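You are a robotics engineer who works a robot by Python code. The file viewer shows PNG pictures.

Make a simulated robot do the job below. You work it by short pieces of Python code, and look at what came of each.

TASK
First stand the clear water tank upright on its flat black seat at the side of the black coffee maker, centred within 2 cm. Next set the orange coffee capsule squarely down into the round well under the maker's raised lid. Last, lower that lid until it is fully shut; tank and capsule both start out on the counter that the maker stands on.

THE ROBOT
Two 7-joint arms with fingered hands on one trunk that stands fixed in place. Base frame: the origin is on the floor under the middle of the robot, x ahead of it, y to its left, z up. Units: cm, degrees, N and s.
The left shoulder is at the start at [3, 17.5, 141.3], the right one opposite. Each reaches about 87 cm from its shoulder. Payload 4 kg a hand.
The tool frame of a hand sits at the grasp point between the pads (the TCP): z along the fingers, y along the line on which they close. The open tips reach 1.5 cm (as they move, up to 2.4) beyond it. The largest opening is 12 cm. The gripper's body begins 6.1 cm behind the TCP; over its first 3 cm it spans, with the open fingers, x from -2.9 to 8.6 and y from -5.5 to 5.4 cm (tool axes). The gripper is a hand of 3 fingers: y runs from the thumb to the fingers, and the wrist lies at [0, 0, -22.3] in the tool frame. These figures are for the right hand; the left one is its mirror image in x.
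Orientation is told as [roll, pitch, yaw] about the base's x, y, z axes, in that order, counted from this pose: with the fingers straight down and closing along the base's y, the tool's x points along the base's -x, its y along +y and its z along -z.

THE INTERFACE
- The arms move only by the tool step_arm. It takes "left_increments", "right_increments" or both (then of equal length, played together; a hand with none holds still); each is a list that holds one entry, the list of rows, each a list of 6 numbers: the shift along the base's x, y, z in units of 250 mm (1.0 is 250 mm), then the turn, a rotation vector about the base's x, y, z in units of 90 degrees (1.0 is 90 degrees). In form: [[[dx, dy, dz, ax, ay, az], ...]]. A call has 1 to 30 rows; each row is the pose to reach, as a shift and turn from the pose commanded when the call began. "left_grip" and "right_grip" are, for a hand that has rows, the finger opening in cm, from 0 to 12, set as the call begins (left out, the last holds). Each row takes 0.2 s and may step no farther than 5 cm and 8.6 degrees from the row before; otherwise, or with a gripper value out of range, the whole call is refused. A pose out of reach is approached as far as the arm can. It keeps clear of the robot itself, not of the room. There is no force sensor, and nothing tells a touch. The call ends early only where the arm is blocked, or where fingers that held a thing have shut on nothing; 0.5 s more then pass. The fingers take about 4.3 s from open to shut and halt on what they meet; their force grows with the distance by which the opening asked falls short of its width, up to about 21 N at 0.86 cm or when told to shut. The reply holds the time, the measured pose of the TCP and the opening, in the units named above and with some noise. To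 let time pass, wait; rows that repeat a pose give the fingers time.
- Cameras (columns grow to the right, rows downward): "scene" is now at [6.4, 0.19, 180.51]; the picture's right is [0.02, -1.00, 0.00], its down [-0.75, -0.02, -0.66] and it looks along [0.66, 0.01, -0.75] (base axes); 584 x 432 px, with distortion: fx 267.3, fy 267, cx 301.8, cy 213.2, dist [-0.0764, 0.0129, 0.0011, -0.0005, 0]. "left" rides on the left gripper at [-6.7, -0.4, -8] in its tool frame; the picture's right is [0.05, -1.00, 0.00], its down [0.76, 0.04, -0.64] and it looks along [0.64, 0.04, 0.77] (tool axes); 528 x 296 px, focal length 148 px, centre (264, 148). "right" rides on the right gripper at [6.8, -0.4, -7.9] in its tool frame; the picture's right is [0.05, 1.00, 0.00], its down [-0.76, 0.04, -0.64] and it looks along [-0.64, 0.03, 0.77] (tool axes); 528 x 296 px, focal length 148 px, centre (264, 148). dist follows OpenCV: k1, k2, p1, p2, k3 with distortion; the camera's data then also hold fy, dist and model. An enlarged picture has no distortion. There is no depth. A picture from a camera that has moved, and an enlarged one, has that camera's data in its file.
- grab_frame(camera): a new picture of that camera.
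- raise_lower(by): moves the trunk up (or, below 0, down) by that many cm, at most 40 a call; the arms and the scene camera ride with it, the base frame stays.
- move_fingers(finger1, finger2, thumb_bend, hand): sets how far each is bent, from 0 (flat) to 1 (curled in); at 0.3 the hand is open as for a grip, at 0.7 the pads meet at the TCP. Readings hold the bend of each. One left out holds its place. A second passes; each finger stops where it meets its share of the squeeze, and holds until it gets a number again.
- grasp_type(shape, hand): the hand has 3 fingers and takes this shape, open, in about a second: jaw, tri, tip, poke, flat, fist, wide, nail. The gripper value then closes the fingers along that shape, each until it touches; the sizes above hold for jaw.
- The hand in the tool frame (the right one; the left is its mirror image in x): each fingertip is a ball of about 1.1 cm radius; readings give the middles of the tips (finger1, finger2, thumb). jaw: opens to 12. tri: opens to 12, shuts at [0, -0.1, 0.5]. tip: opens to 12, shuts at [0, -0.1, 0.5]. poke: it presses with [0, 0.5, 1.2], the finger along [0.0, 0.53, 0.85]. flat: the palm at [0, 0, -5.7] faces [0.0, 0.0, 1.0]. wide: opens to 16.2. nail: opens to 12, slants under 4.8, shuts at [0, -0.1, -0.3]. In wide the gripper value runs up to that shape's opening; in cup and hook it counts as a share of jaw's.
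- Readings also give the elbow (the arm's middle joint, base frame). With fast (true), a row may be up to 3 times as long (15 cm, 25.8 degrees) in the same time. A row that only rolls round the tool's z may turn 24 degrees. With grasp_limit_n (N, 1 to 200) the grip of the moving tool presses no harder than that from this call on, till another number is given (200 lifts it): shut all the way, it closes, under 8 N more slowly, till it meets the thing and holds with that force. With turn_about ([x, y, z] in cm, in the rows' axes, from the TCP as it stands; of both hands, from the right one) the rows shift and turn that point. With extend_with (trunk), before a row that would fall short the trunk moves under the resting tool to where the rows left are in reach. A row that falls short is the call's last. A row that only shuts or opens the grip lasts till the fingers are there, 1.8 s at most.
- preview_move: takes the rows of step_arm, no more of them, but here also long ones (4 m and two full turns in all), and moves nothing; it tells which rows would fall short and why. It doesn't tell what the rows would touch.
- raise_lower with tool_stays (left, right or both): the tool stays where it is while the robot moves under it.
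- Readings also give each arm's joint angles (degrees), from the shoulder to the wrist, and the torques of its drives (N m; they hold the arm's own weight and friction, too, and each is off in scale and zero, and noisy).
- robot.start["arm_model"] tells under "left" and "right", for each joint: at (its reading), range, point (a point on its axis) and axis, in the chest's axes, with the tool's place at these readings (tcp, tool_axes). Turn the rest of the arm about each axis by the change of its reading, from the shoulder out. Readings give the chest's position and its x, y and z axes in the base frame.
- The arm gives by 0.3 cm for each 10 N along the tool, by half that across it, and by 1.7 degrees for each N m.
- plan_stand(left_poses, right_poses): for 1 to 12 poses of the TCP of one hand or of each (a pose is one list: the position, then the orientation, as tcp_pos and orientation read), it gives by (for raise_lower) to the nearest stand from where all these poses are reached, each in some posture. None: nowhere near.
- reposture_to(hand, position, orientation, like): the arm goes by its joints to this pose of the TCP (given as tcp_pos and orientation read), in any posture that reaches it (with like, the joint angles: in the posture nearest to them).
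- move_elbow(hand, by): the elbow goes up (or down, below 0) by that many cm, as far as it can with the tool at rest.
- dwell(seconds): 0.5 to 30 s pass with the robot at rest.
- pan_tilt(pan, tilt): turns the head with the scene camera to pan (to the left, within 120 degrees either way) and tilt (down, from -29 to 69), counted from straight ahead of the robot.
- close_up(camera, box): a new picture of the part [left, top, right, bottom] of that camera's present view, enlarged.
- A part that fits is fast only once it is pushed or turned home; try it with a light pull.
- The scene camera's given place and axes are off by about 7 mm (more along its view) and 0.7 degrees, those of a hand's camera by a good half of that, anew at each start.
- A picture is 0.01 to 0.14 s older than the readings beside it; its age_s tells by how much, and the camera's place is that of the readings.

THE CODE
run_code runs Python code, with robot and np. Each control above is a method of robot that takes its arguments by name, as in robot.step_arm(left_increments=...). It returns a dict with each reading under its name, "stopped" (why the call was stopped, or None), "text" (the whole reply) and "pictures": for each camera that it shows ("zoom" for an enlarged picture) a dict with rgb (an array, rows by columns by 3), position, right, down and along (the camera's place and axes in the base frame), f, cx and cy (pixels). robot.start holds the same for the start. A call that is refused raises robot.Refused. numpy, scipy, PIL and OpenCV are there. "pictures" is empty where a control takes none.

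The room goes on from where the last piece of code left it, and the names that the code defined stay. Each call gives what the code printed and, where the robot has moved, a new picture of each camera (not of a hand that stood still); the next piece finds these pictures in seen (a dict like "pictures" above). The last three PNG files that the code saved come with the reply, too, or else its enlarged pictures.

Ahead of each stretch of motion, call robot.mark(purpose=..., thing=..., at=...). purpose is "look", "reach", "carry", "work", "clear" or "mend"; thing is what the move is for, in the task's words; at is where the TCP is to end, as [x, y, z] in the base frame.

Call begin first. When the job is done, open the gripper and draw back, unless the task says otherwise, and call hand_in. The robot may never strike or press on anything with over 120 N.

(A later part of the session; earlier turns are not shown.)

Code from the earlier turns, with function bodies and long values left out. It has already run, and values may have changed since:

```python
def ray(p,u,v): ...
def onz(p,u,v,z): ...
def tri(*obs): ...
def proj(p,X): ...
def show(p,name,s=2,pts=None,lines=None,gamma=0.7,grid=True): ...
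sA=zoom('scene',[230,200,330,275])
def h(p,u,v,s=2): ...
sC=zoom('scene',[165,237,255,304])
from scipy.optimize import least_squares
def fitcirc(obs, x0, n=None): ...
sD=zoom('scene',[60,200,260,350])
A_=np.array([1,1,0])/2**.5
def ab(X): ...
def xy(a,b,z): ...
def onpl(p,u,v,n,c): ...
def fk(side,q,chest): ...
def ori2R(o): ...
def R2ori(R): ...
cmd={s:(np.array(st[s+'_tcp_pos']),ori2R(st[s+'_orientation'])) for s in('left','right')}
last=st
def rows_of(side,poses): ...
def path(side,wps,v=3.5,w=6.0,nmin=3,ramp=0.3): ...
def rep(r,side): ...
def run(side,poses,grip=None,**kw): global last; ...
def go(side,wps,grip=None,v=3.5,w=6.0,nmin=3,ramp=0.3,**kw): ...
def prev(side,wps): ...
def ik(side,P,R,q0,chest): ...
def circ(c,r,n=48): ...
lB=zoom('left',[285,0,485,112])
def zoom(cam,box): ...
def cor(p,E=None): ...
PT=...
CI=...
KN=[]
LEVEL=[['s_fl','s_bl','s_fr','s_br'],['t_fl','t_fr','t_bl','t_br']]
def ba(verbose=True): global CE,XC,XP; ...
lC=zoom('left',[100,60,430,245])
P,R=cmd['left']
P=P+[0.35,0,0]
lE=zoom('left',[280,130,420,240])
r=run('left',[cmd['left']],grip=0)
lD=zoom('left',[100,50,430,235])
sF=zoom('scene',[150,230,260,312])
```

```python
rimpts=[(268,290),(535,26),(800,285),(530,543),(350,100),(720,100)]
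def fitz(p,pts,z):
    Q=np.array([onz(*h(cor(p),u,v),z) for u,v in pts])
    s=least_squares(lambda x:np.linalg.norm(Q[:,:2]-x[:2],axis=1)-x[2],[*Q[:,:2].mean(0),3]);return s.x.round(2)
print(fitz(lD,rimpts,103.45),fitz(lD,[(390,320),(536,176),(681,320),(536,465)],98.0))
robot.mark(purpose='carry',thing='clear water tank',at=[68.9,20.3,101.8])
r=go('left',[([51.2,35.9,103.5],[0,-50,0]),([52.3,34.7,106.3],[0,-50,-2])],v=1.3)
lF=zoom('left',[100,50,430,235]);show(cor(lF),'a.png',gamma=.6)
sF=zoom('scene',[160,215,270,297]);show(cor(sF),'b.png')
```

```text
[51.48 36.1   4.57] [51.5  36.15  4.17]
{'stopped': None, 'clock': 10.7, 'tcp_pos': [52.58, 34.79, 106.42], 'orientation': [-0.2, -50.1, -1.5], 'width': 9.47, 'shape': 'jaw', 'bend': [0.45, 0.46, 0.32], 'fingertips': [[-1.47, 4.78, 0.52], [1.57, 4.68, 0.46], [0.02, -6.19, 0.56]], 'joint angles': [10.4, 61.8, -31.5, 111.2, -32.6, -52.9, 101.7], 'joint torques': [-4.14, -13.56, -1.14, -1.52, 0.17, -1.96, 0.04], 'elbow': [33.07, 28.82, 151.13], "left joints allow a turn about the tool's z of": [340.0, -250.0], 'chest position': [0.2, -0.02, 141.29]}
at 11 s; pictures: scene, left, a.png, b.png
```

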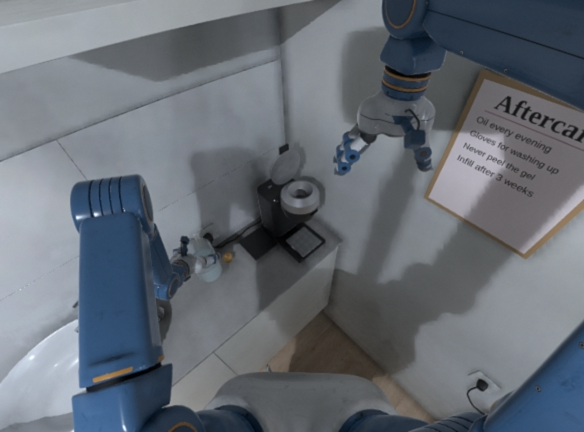

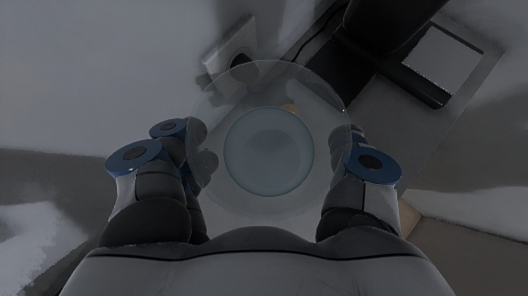

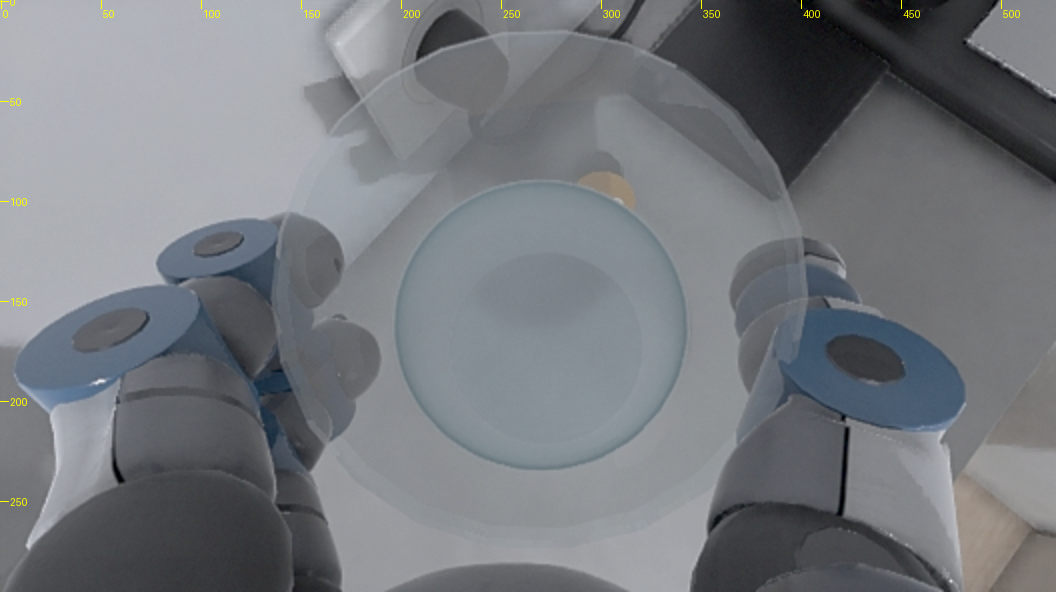

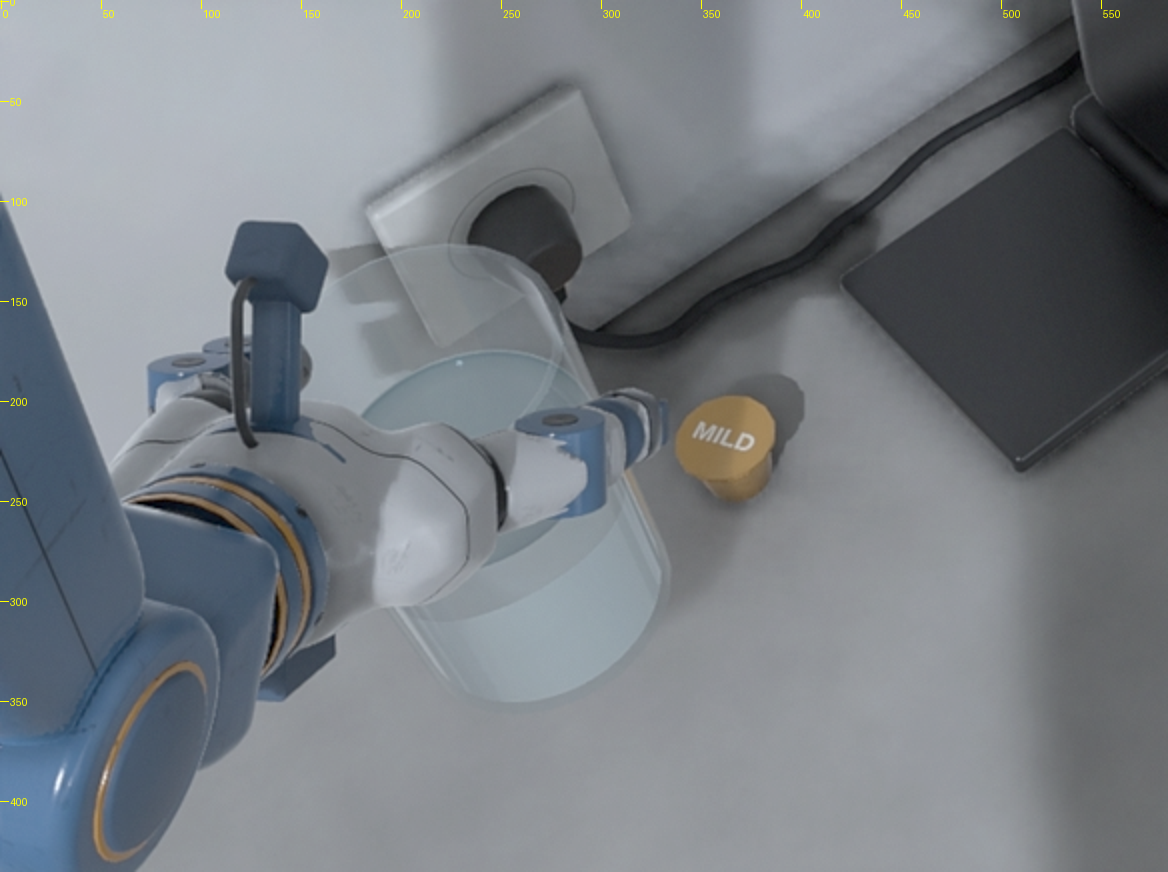

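```python
r=go('left',[([64.5,24.2,106.3],[0,-50,-24]),([68.8,20.3,103.4],[0,-50,-30])],v=2.4,w=4,ramp=.35)
lG=zoom('left',[100,50,430,235]);show(cor(lG),'a.png',gamma=.5,pts=[XP[k] for k in LEVEL[0]+LEVEL[1]])
sF=zoom('scene',[200,190,310,272]);show(cor(sF),'b.png',gamma=.55,pts=[XP[k] for k in LEVEL[0]+LEVEL[1]])
```

```text
{'stopped': None, 'clock': 14.1, 'tcp_pos': [68.79, 20.25, 103.34], 'orientation': [0.0, -50.0, -29.7], 'width': 9.53, 'shape': 'jaw', 'bend': [0.45, 0.46, 0.32], 'fingertips': [[-1.48, 4.69, 0.63], [1.53, 4.59, 0.68], [-0.01, -6.34, 0.52]], 'joint angles': [7.6, 78.5, -22.5, 67.7, -71.1, -34.0, 130.1], 'joint torques': [-4.98, -16.4, 0.51, -4.32, 0.48, -1.54, 0.06], 'elbow': [35.8, 24.03, 142.62], "left joints allow a turn about the tool's z of": [340.0, -40.0], 'chest position': [0.21, -0.04, 141.31]}
at 14 s; pictures: scene, left, a.png, b.png
```

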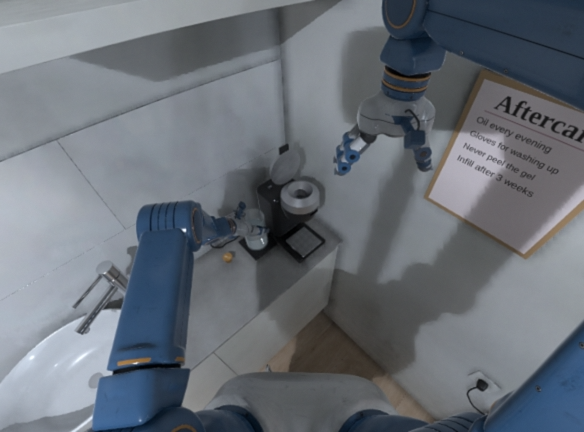

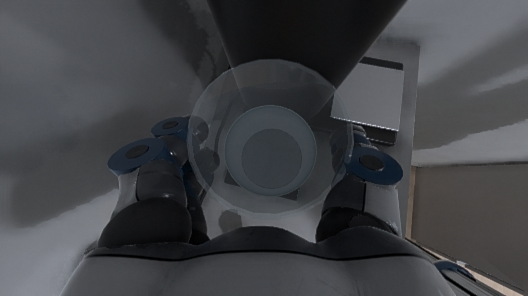

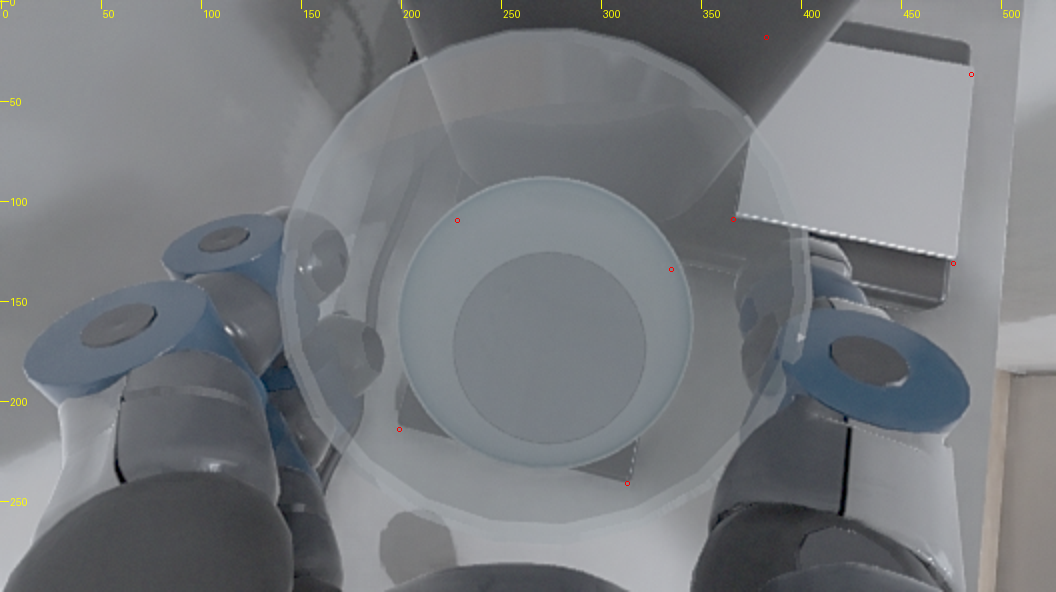

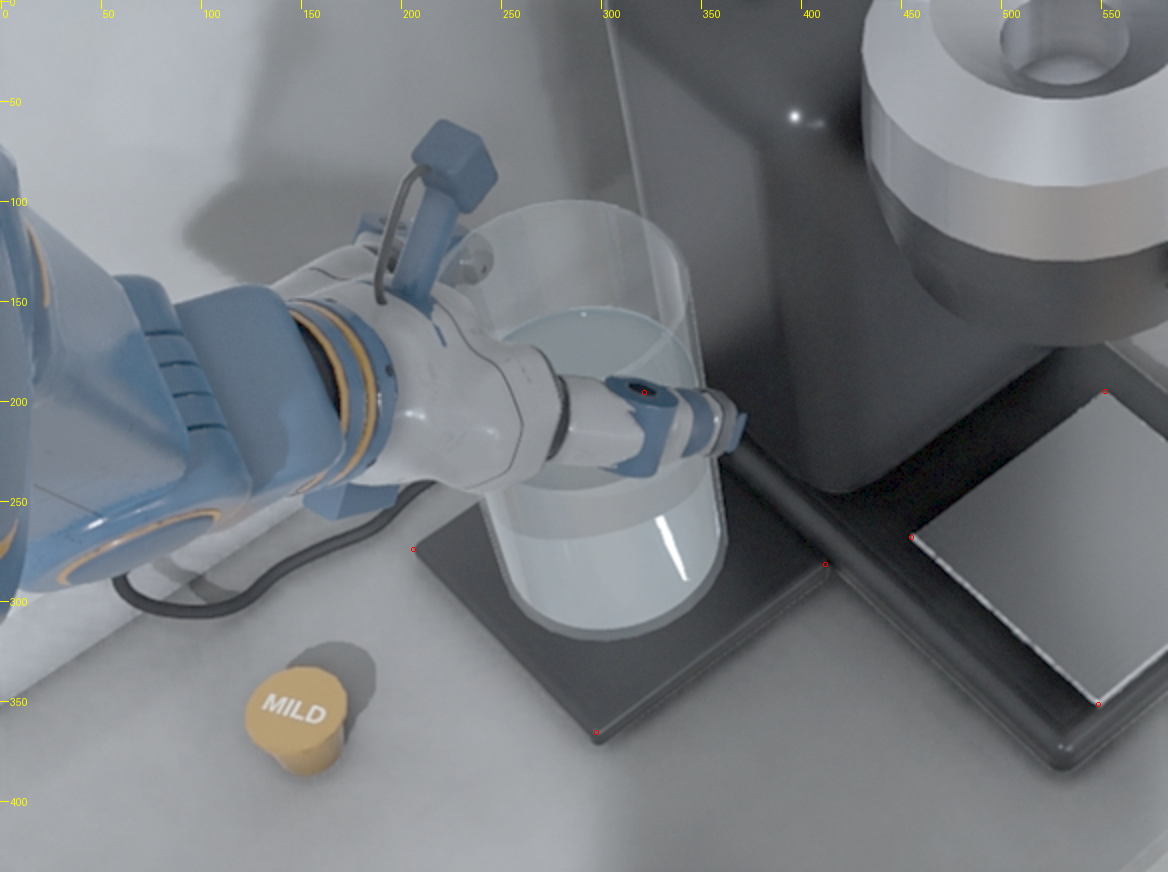

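```python
PT['s_fl']+=[(lC,864,86),(lG,631,478)];PT['s_bl']+=[(lG,397,424)]
PT['t_fl']+=[(lG,956,257)];PT['t_fr']+=[(lG,973,66)];PT['t_bl']+=[(lG,737,213)];PT['cap']+=[(lC,649,85)]
ba()
seat=np.mean([XP[k] for k in LEVEL[0]],0);print('seat',seat)
print('rim',fitz(lG,[(280,290),(545,28),(813,285),(545,543),(365,100),(720,90)],106.05))
print('water',fitz(lG,[(399,322),(546,176),(693,322),(546,468)],100.6))
print('bottom',fitz(lG,[(454,347),(550,251),(647,347),(550,444)],91.8), 'before',fitz(lD,[(442,342),(538,247),(635,342),(538,438)],89.2))
print('scene bottom',fitz(sF,[(500,590),(540,627),(600,641),(680,614),(722,565),(727,530)],91.3))
o,d=ray(*h(cor(sA),305,699));t=np.linalg.norm(XP['s_fl'][:2]-o[:2])/np.linalg.norm(d[:2]);print('seat foot',o+t*d)
o,d=ray(*h(cor(lB),266,426));t=np.linalg.norm(XP['s_fl'][:2]-o[:2])/np.linalg.norm(d[:2]);print('seat foot',o+t*d)
```

```text
max res 1.58 rms 0.36
scene [ 0.24  0.39  0.21  0.17 -0.1  -0.03]
right [-0.16  0.18 -0.16 -0.19 -0.29 -0.01]
left [0.   0.31 0.09 0.01 0.18 0.08]
s_fl [61.4  19.56 89.49] [57.24 29.58] [0.26 0.22 0.44]
s_bl [69.58 27.92 89.46] [68.94 29.45] [0.31 0.27 0.45]
s_fr [69.16 11.65 89.49] [57.14 40.66] [0.3  0.23 0.45]
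s_br [77.55 19.82 89.49] [68.85 40.82] [0.34 0.26 0.45]
t_fl [62.05  0.82 91.12] [44.46 43.3 ] [0.24 0.19 0.46]
t_fr [69.33 -6.46 91.12] [44.46 53.59] [0.26 0.21 0.46]
t_bl [69.41  8.2  91.12] [54.88 43.28] [0.27 0.21 0.46]
t_br [76.75  0.83 91.12] [54.86 53.69] [0.31 0.22 0.46]
cap [61.01 30.36 91.22] [64.61 21.67] [0.3  0.25 0.45]
tab_lt [ 74.47   8.47 132.19] [58.64 46.67] [0.56 0.28 0.48]
tab_rt [ 76.95   5.89 132.16] [58.58 50.25] [0.61 0.27 0.5 ]
tab_lb [ 74.01   8.32 130.29] [58.21 46.45] [0.55 0.28 0.49]
tab_rb [ 76.73   5.83 130.08] [58.38 50.13] [0.6  0.27 0.51]
tab_ltb [ 74.74   8.72 132.34] [59.01 46.68] [0.56 0.28 0.48]
tab_rtb [ 77.1    6.24 132.4 ] [58.93 50.1 ] [0.6  0.28 0.5 ]
on [ 76.58  13.22 114.19] [63.5 44.8] [0.52 0.28 0.57]
water [51.08 35.84 97.71  4.17] [61.47 10.78] [0.28 0.28 0.43 0.05]
rim [ 51.06  35.83 103.19   4.52] [61.45 10.77] [0.28 0.27 0.4  0.05]
capr [61.02 30.35 91.21  1.89] [64.61 21.69] [0.31 0.27 0.46 0.04]
welltop [ 70.65   2.17 118.64   4.25] [51.49 48.43] [0.47 0.22 0.54 0.06]
wellin [ 70.6    2.17 117.09   2.06] [51.46 48.38] [0.49 0.23 0.57 0.05]
head [ 70.63   2.17 117.1    6.46] [51.48 48.41] [0.47 0.22 0.54 0.07]
seat [69.42010498 19.73778435 89.48212676]
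rim [68.8  19.84  4.44]
water [68.81 19.77  4.14]
bottom [68.77 19.49  4.48] before [51.64 36.12  4.48]
scene bottom [68.77 19.8   4.52]
seat foot [61.38200965 19.60013055 88.67218046]
seat foot [61.33030799 19.47453762 88.55902885]
at 14 s; pictures: none, as the robot has not moved
```

```python
robot.mark(purpose='carry',thing='clear water tank',at=[69.3,20.45,101.6])
r=go('left',[([69.25,20.45,102.5],[0.5,-50,-30]),([69.3,20.45,101.6],[0.5,-50,-30])],v=0.6)
lG=zoom('left',[100,50,430,235]);show(cor(lG),'a.png',gamma=.5,pts=[XP[k] for k in LEVEL[0]+LEVEL[1]])
sF=zoom('scene',[200,190,310,272]);show(cor(sF),'b.png',gamma=.55,pts=circ(seat,4.5,17))
```

```text
{'stopped': None, 'clock': 15.3, 'tcp_pos': [69.23, 20.47, 101.98], 'orientation': [0.6, -50.2, -30.2], 'width': 9.46, 'shape': 'jaw', 'bend': [0.46, 0.46, 0.32], 'fingertips': [[-1.66, 4.73, 0.63], [1.37, 4.64, 0.61], [-0.01, -6.34, 0.52]], 'joint angles': [8.8, 81.6, -22.3, 63.4, -71.9, -33.8, 131.1], 'joint torques': [-3.68, -13.22, -0.02, -3.11, 0.36, -0.38, 0.05], 'elbow': [35.54, 23.9, 140.6], "left joints allow a turn about the tool's z of": [340.0, -40.0], 'chest position': [-0.04, -0.04, 141.23]}
at 15 s; pictures: scene, left, a.png, b.png
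```

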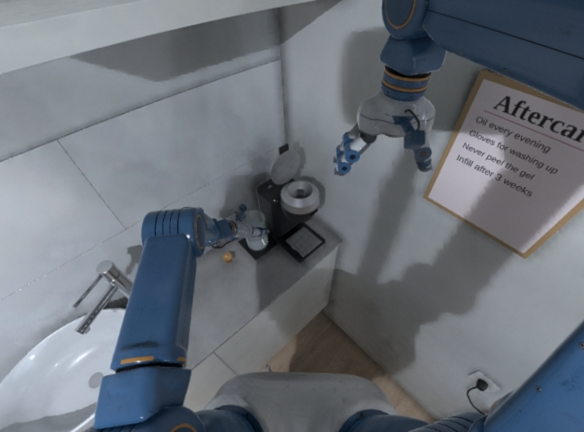

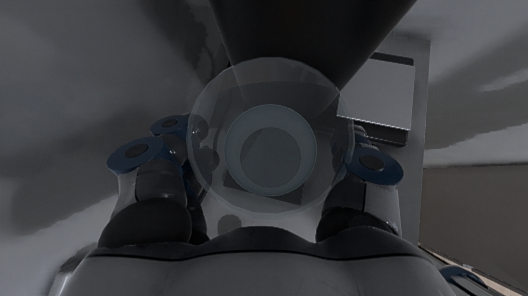

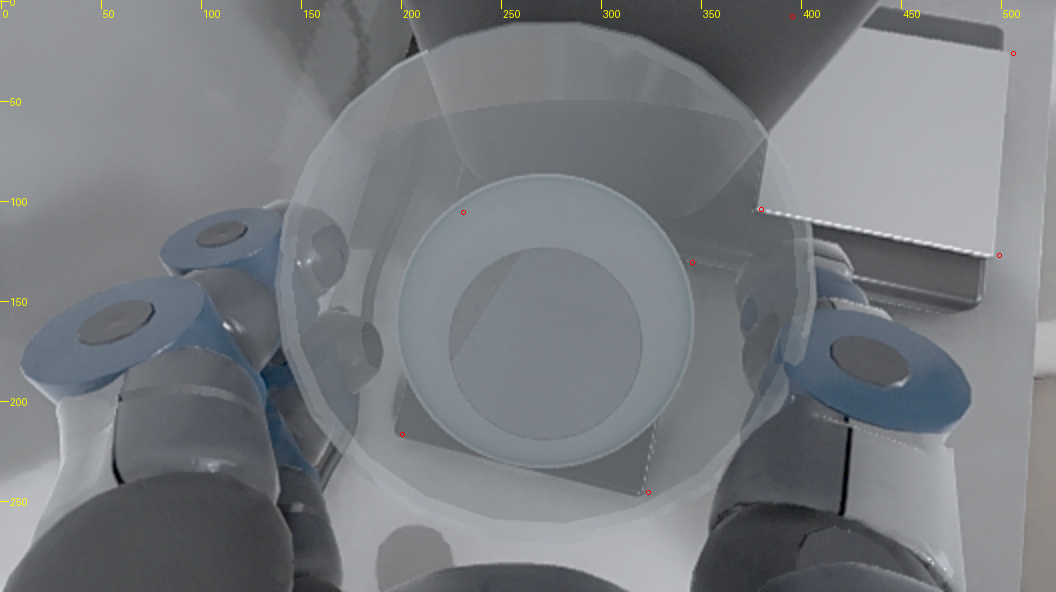

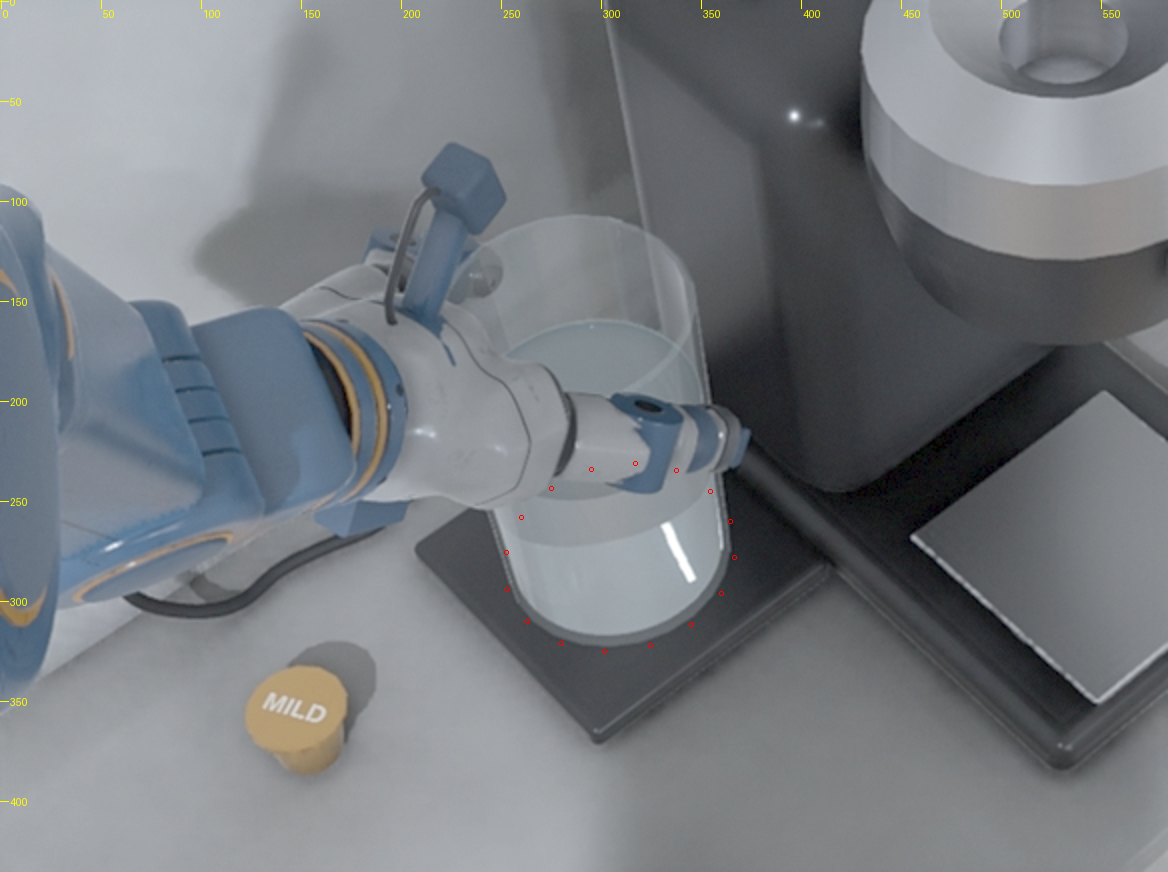

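```python
print('plug face',ab(tri(h(cor(sC),607,40),h(cor(lF),472,75))[0]))
robot.mark(purpose='clear',thing='clear water tank',at=[61,25.5,108.5])
r=run('left',[cmd['left']],grip=12)
if r['left_width']>11.5:
    r=go('left',[([66.4,21.6,104.0],[0.5,-50,-30]),([61,25.5,108.5],[0,-42,-20])],v=2.6,w=5)
```

```text
plug face [72.38 20.36 96.41]
{'stopped': None, 'clock': 16.7, 'tcp_pos': [69.32, 20.47, 101.65], 'orientation': [0.2, -50.1, -29.9], 'width': 11.85, 'shape': 'jaw', 'bend': [0.3, 0.3, 0.31], 'fingertips': [[-1.54, 7.02, 0.51], [1.54, 6.96, 0.48], [-0.04, -7.34, 0.12]], 'joint angles': [9.0, 82.1, -22.3, 62.8, -72.2, -33.8, 131.6], 'joint torques': [-4.41, -13.89, -0.05, -2.96, 0.27, -0.71, -0.03], 'elbow': [35.8, 24.16, 140.21], "left joints allow a turn about the tool's z of": [340.0, -40.0], 'chest position': [0.01, 0.02, 141.19]}
{'stopped': None, 'clock': 18.4, 'tcp_pos': [60.85, 25.37, 108.39], 'orientation': [0.3, -42.0, -19.9], 'width': 11.94, 'shape': 'jaw', 'bend': [0.3, 0.29, 0.3], 'fingertips': [[-1.54, 7.02, 0.51], [1.53, 7.16, 0.48], [-0.02, -7.12, 0.34]], 'joint angles': [2.9, 61.5, -26.5, 95.4, -57.9, -30.3, 119.1], 'joint torques': [-3.69, -12.14, -0.39, -2.38, 0.09, -0.69, 0.02], 'elbow': [33.6, 25.02, 152.6], "left joints allow a turn about the tool's z of": [350.0, -260.0], 'chest position': [0.01, 0.02, 141.18]}
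at 18 s; pictures: scene, left
```

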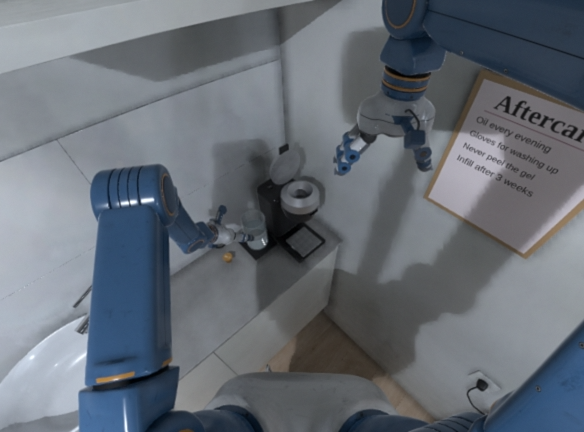

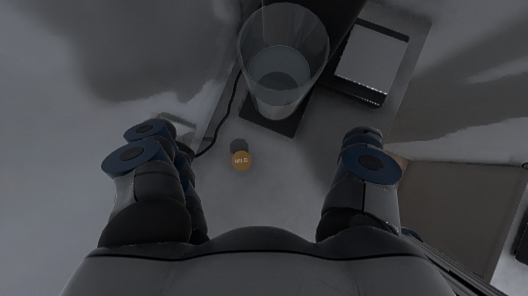

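```python
lH=zoom('left',[170,65,370,177]);show(cor(lH),'a.png',gamma=.5,pts=circ(seat,4.5,17)+[XP['cap']]+[XP[k] for k in LEVEL[0]])
sG=zoom('scene',[185,205,285,280]);show(cor(sG),'b.png',gamma=.55,pts=circ(seat,4.5,17)+[XP['cap']])
sH=zoom('scene',[215,247,243,268]);show(cor(sH),'c.png',gamma=.7)
for a in (69.5,70,70.5,71):print(a,ab(onpl(*h(cor(sC),605,45),A_,a)))
print('socket centre',ab(onpl(*h(cor(sD),878,203),A_,73.3)))
```

```text
69.5 [69.5  19.51 99.51]
70 [70.   19.63 98.89]
70.5 [70.5  19.75 98.27]
71 [71.   19.86 97.65]
socket centre [73.3  19.66 98.44]
at 18 s; pictures: a.png, b.png, c.png
```

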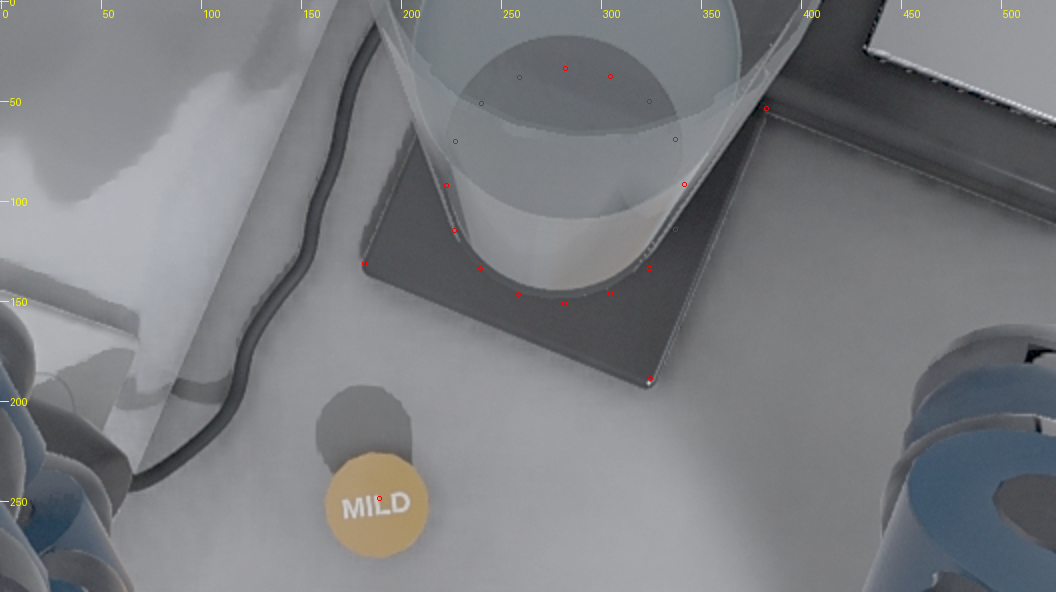

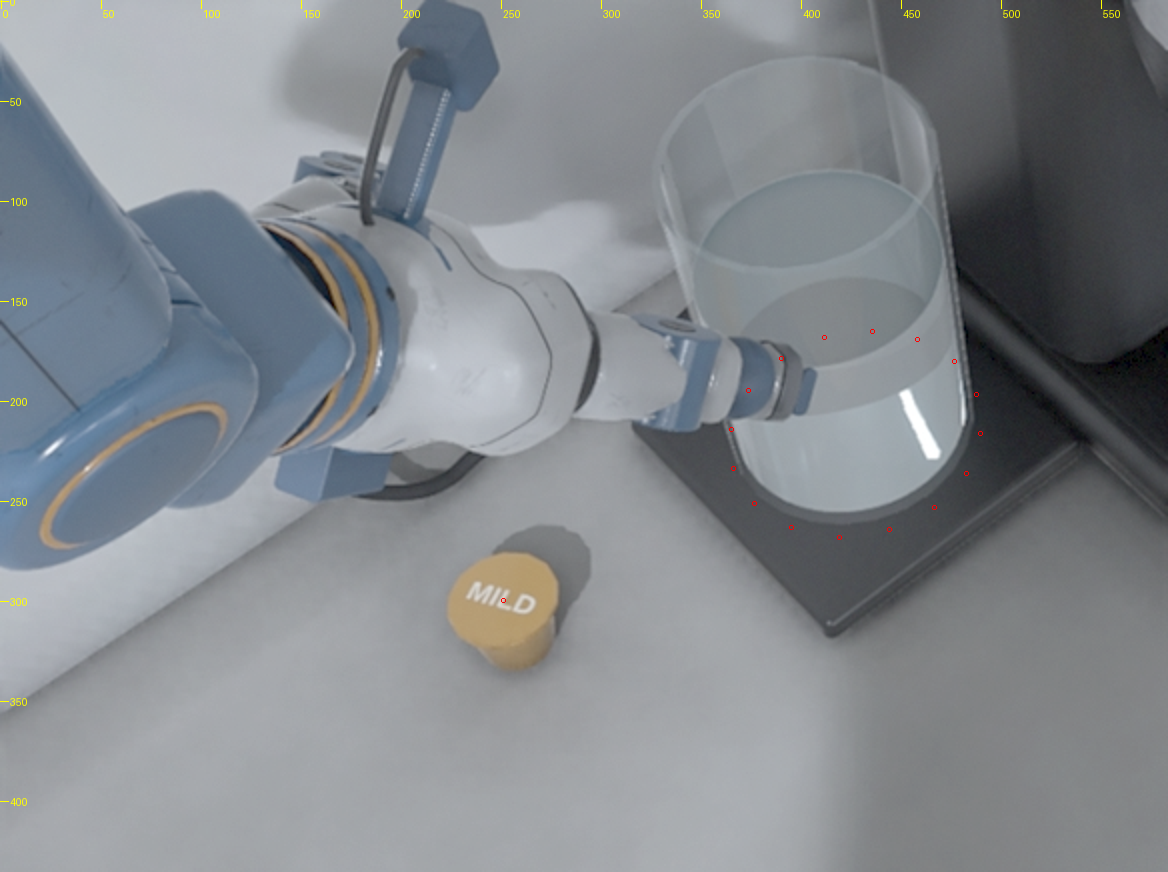

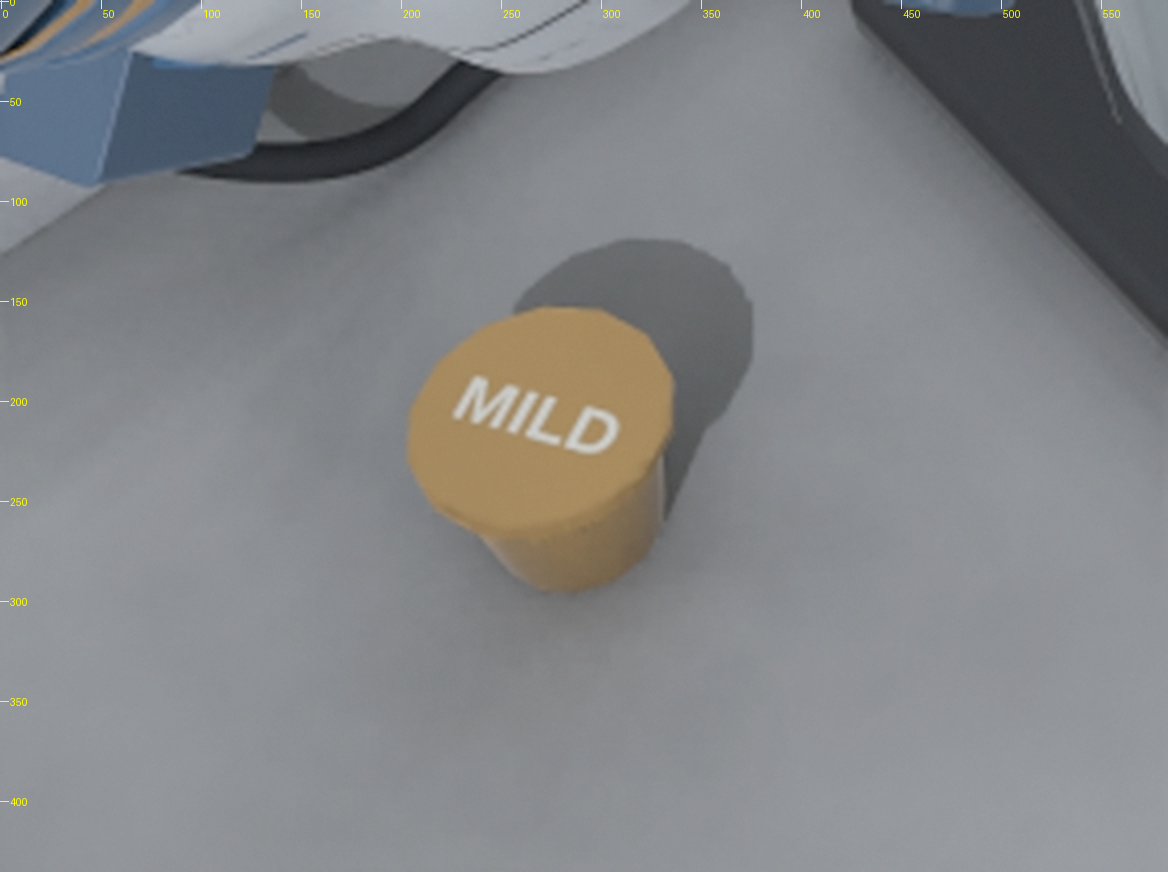

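```python
ps=path('left',[([58.3,28.2,103],[0,-28,2]),([59.7,30.0,95.5],[0,-19,14])],v=2.2,w=5,nmin=12)
r=robot.preview_move(left_increments=[rows_of('left',ps)]);print(r['text'],len(ps))
r2=prev('left',[([59.7,30.0,95.5],[0,-19,14]),([60.7,30.3,92],[0,-19,14]),([58,28,112],[0,-19,10]),([60,12,124],[0,-19,5]),([70.4,2.2,123],[0,-19,0]),([70.4,2.2,120],[0,-19,0]),([71.4,2.2,120],[0,-19,0])])
if 'every row is in reach' in r['text'] and 'every row is in reach' in r2['text']:
    robot.mark(purpose='reach',thing='orange coffee capsule',at=[60.7,30.3,92])
    r=run('left',ps,grip=5.6)
```

```text
every row is in reach
left fingertips at the last pose, as now bent (base frame): [[59.5, 37.2, 95.5], [56.7, 36.6, 94.6], [61.5, 23.1, 95.2]] 13
every row is in reach
left fingertips at the last pose, as now bent (base frame): [[72.9, 9.2, 120.0], [70.1, 9.3, 119.1], [71.4, -5.0, 119.7]]
{'stopped': None, 'clock': 21.5, 'tcp_pos': [59.54, 30.05, 95.53], 'orientation': [0.1, -19.1, 14.2], 'width': 5.49, 'shape': 'jaw', 'bend': [0.51, 0.51, 0.52], 'fingertips': [[-1.45, 3.9, 0.47], [1.48, 3.91, 0.5], [0.04, -4.07, 0.4]], 'joint angles': [13.2, 77.1, -12.3, 70.9, -40.3, 9.9, 126.0], 'joint torques': [-4.31, -13.83, 0.16, -2.12, -0.08, -0.43, 0.02], 'elbow': [35.09, 26.76, 142.48], "left joints allow a turn about the tool's z of": [320.0, -130.0], 'chest position': [0.01, -0.02, 141.18]}
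at 21 s; pictures: scene, left
```

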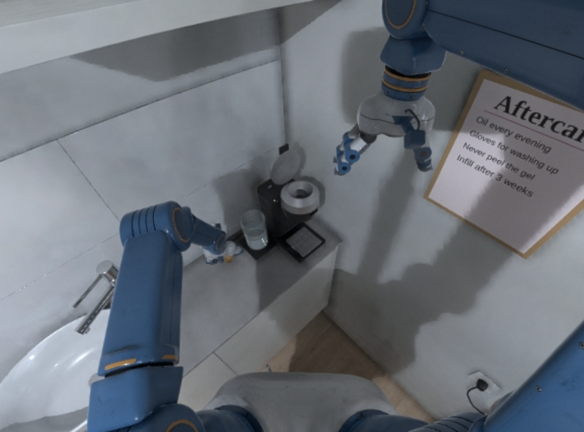

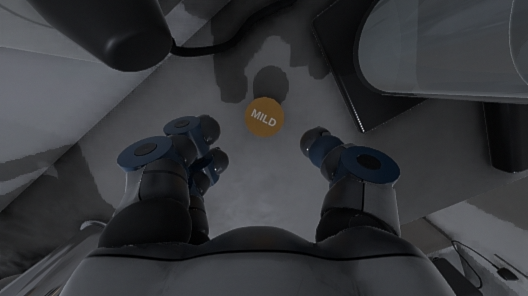

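```python
def tipsW(r,side='left'): return np.array(r[side+'_fingertips'])@ori2R(r[side+'_orientation']).T+r[side+'_tcp_pos']
def ball(p,c,rad=1.1):
    d=c-p['position'];d/=np.linalg.norm(d);u=np.cross(d,[0,1,.1]);u/=np.linalg.norm(u);v=np.cross(d,u)
    return [c+rad*(np.cos(t)*u+np.sin(t)*v) for t in np.linspace(0,2*np.pi,30)]
lI=zoom('left',[180,85,350,181]);rI=last
show(cor(lI),'a.png',gamma=.5,pts=circ(XP['cap'],1.89,13),lines=[ball(cor(lI),c) for c in tipsW(last)])
sI=zoom('scene',[195,230,265,282]);show(cor(sI),'b.png',gamma=.6,lines=[ball(cor(sI),c) for c in tipsW(last)])
print(lI['position'],last['left_tcp_pos'])
```

```text
[ 63.24  30.43 105.35] [59.54, 30.05, 95.53]
at 21 s; pictures: a.png, b.png
```

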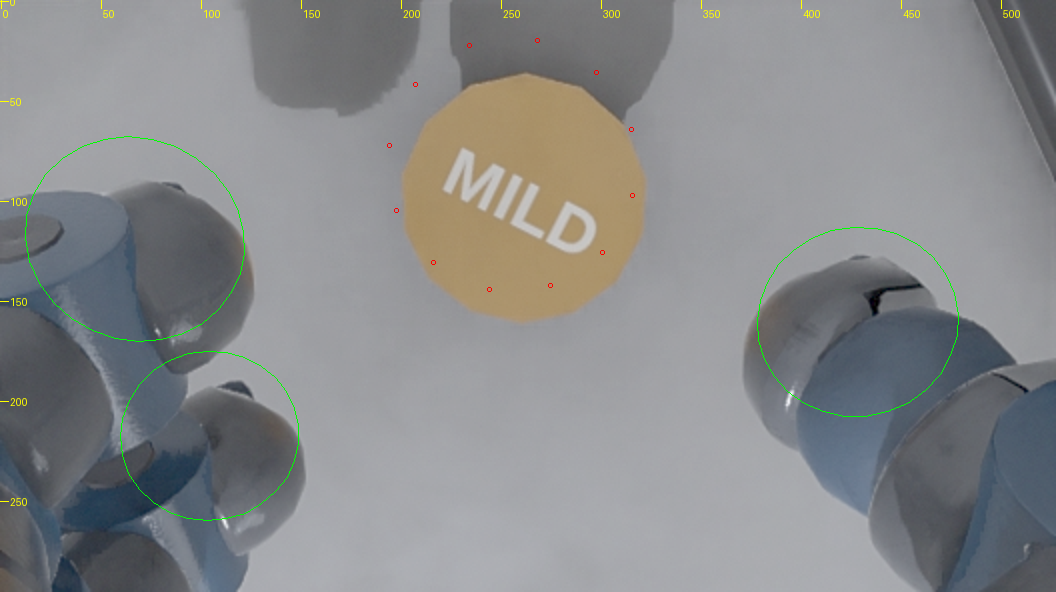

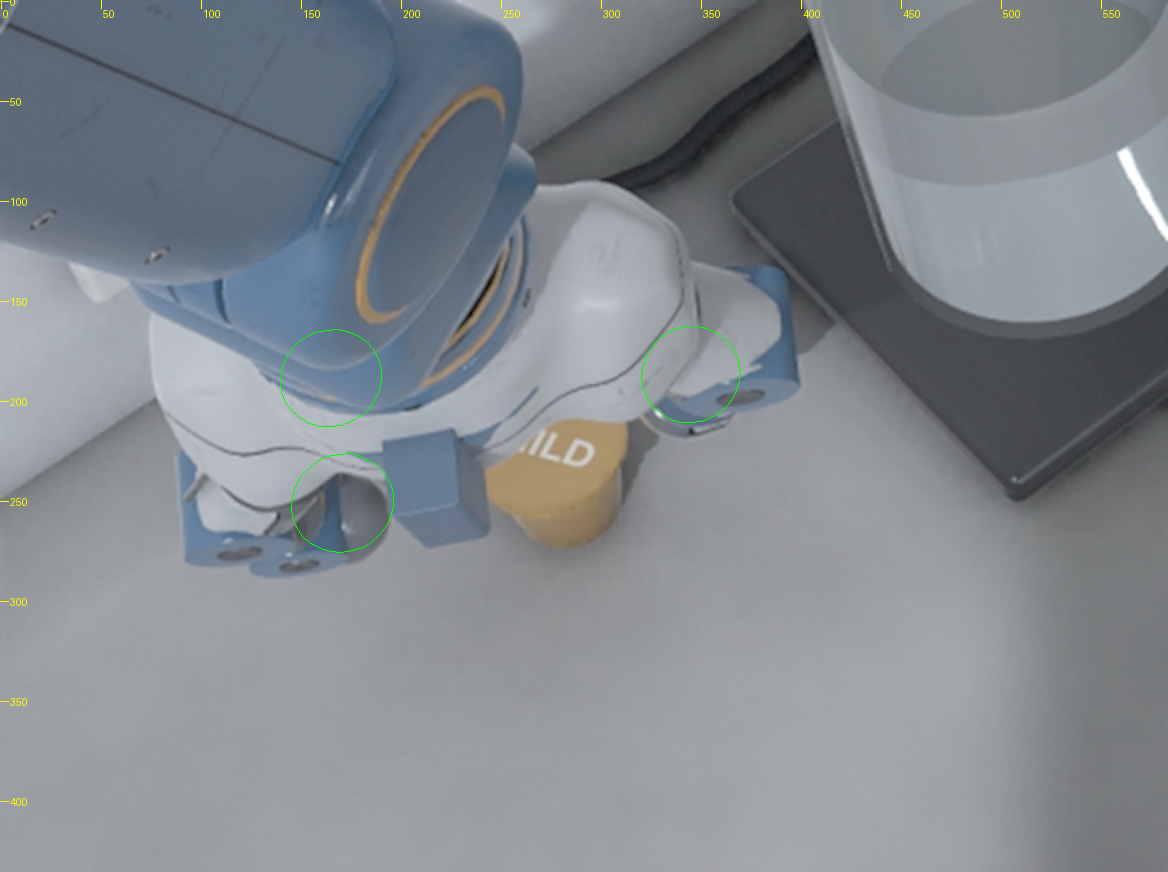

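```python
T=tipsW(rI)
KN+=[(T[0],(lI,145,280),.12),(T[1],(lI,216,472),.12),(T[2],(lI,845,354),.12),(T[1],(sI,342,517),.25),(T[2],(sI,690,386),.25)]
PT['cap']+=[(lH,377,505),(lI,524,199)]
PT['s_fl']+=[(lH,649,383)];PT['s_bl']+=[(lH,362,266)];PT['s_fr']+=[(lH,767,111)];PT['t_bl']+=[(lH,868,49)]
CI['capr'][1].append((lI,[(525,73),(401,185),(647,186),(497,320),(553,320),(425,122),(626,124),(641,243),(411,244)]))
CI['capr'][1].append((lH,[(325,505),(377,452),(429,505),(377,558)]))
ba()
show(cor(lI),'a.png',gamma=.5,pts=circ(XP['cap'],1.89,13),lines=[ball(cor(lI),c) for c in tipsW(last)])
print(fitz(lI,CI['capr'][1][-2][1],XP['cap'][2]))
c=XP['cap']
show(cor(sH),'b.png',lines=[circ(c,1.89),circ(c-[0,0,2.8],1.3)])
```

```text
max res 1.72 rms 0.4
scene [0.17 0.13 0.16 0.24 0.02 0.08]
right [-0.18  0.47 -0.3  -0.22 -0.36  0.09]
left [-0.02 -0.07 -0.22  0.03  0.45  0.29]
s_fl [61.57 19.42 90.02] [57.27 29.81] [0.09 0.09 0.18]
s_bl [69.75 27.7  90.  ] [68.91 29.73] [0.12 0.1  0.19]
s_fr [69.26 11.48 90.05] [57.09 40.85] [0.12 0.1  0.19]
s_br [77.67 19.62 90.04] [68.8  41.04] [0.16 0.12 0.2 ]
t_fl [62.17  0.72 91.69] [44.47 43.45] [0.12 0.11 0.2 ]
t_fr [69.39 -6.55 91.71] [44.43 53.7 ] [0.14 0.14 0.21]
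t_bl [69.5   8.07 91.7 ] [54.85 43.43] [0.11 0.1  0.2 ]
t_br [76.8   0.7  91.71] [54.8  53.82] [0.16 0.14 0.21]
cap [61.17 30.18 91.81] [64.59 21.91] [0.08 0.08 0.15]
tab_lt [ 74.58   8.34 132.58] [58.63 46.84] [0.54 0.23 0.42]
tab_rt [ 77.05   5.76 132.56] [58.56 50.41] [0.59 0.22 0.43]
tab_lb [ 74.12   8.19 130.68] [58.2  46.62] [0.53 0.22 0.42]
tab_rb [ 76.83   5.7  130.48] [58.35 50.3 ] [0.58 0.21 0.44]
tab_ltb [ 74.85   8.59 132.72] [59.   46.85] [0.54 0.23 0.41]
tab_rtb [ 77.2    6.11 132.79] [58.91 50.26] [0.59 0.22 0.43]
on [ 76.69  13.07 114.65] [63.46 44.99] [0.46 0.2  0.47]
water [51.34 35.7  98.17  4.16] [61.55 11.06] [0.12 0.11 0.22 0.04]
rim [ 51.33  35.7  103.63   4.5 ] [61.54 11.05] [0.12 0.1  0.19 0.04]
capr [61.12 30.13 91.87  1.86] [64.53 21.91] [0.08 0.07 0.13 0.03]
welltop [ 70.75   2.06 119.07   4.24] [51.48 48.57] [0.44 0.16 0.46 0.06]
wellin [ 70.7    2.06 117.53   2.06] [51.45 48.53] [0.45 0.17 0.48 0.05]
head [ 70.74   2.06 117.53   6.45] [51.48 48.56] [0.44 0.16 0.46 0.07]
[61.1  30.12  1.85]
at 21 s; pictures: a.png, b.png
```

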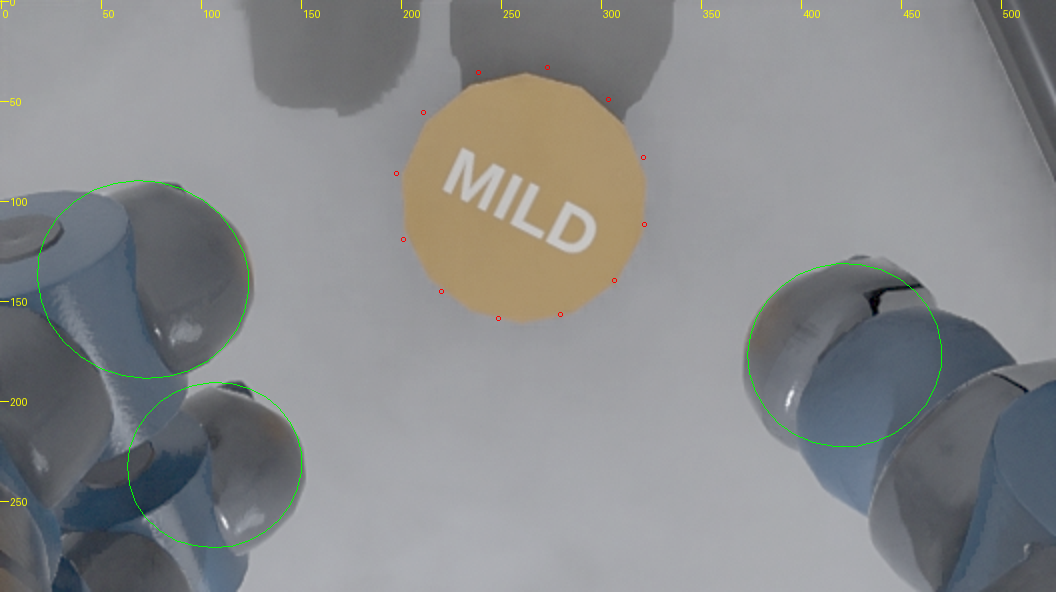

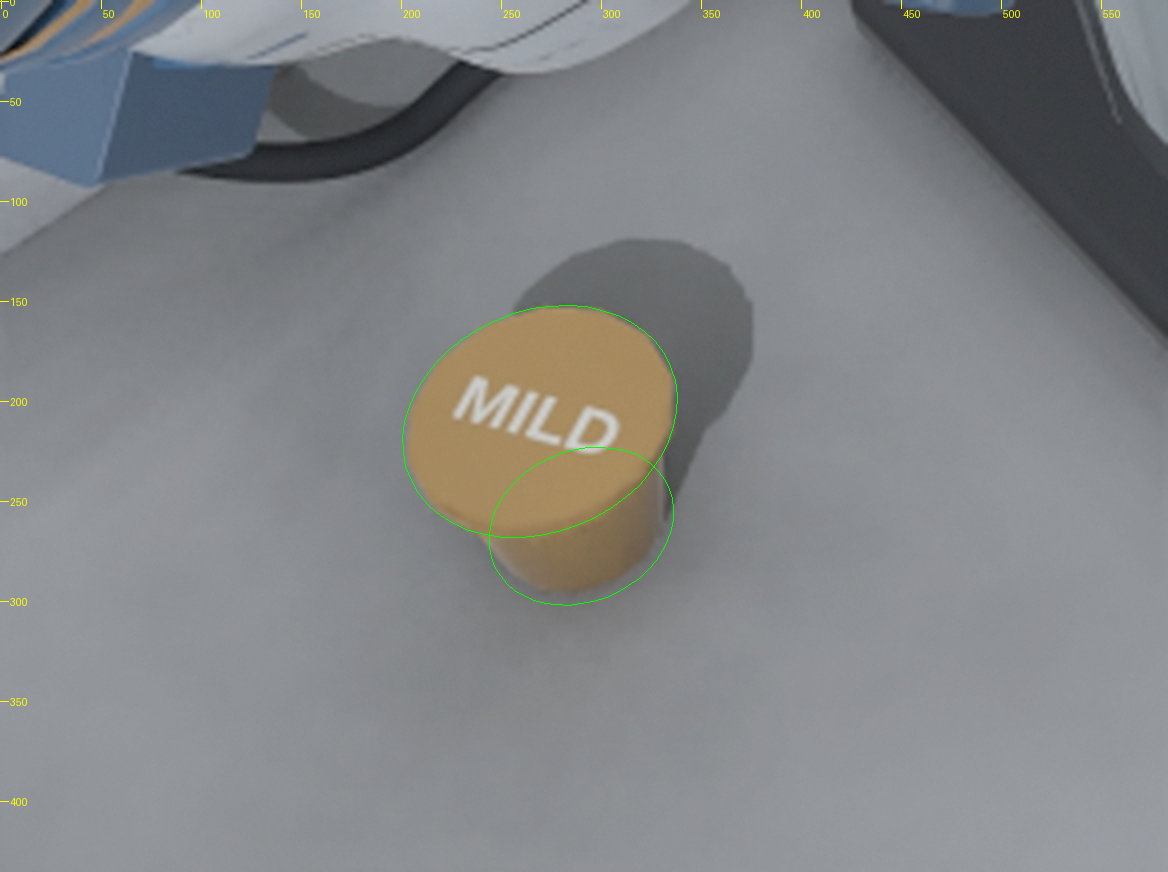

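```python
robot.mark(purpose='reach',thing='orange coffee capsule',at=[61.05,29.95,92.05])
r=go('left',[([61.05,29.95,92.05],[0,-19,14])],v=1.2)
lJ=zoom('left',[180,105,350,201]);rJ=last
show(cor(lJ),'a.png',gamma=.5,pts=circ([61.1,30.12,91.8],1.85,13),lines=[ball(cor(lJ),c) for c in tipsW(last)])
```

```text
{'stopped': None, 'clock': 22.7, 'tcp_pos': [60.84, 29.95, 92.04], 'orientation': [0.1, -19.1, 14.1], 'width': 5.49, 'shape': 'jaw', 'bend': [0.51, 0.51, 0.52], 'fingertips': [[-1.45, 3.9, 0.47], [1.48, 3.91, 0.5], [0.04, -4.07, 0.4]], 'joint angles': [17.5, 84.2, -7.1, 60.0, -44.5, 14.2, 125.6], 'joint torques': [-4.39, -14.08, 0.66, -2.25, -0.04, -0.42, 0.03], 'elbow': [34.54, 27.28, 137.57], "left joints allow a turn about the tool's z of": [310.0, -120.0], 'chest position': [0.02, 0.03, 141.21]}
at 23 s; pictures: scene, left, a.png
```

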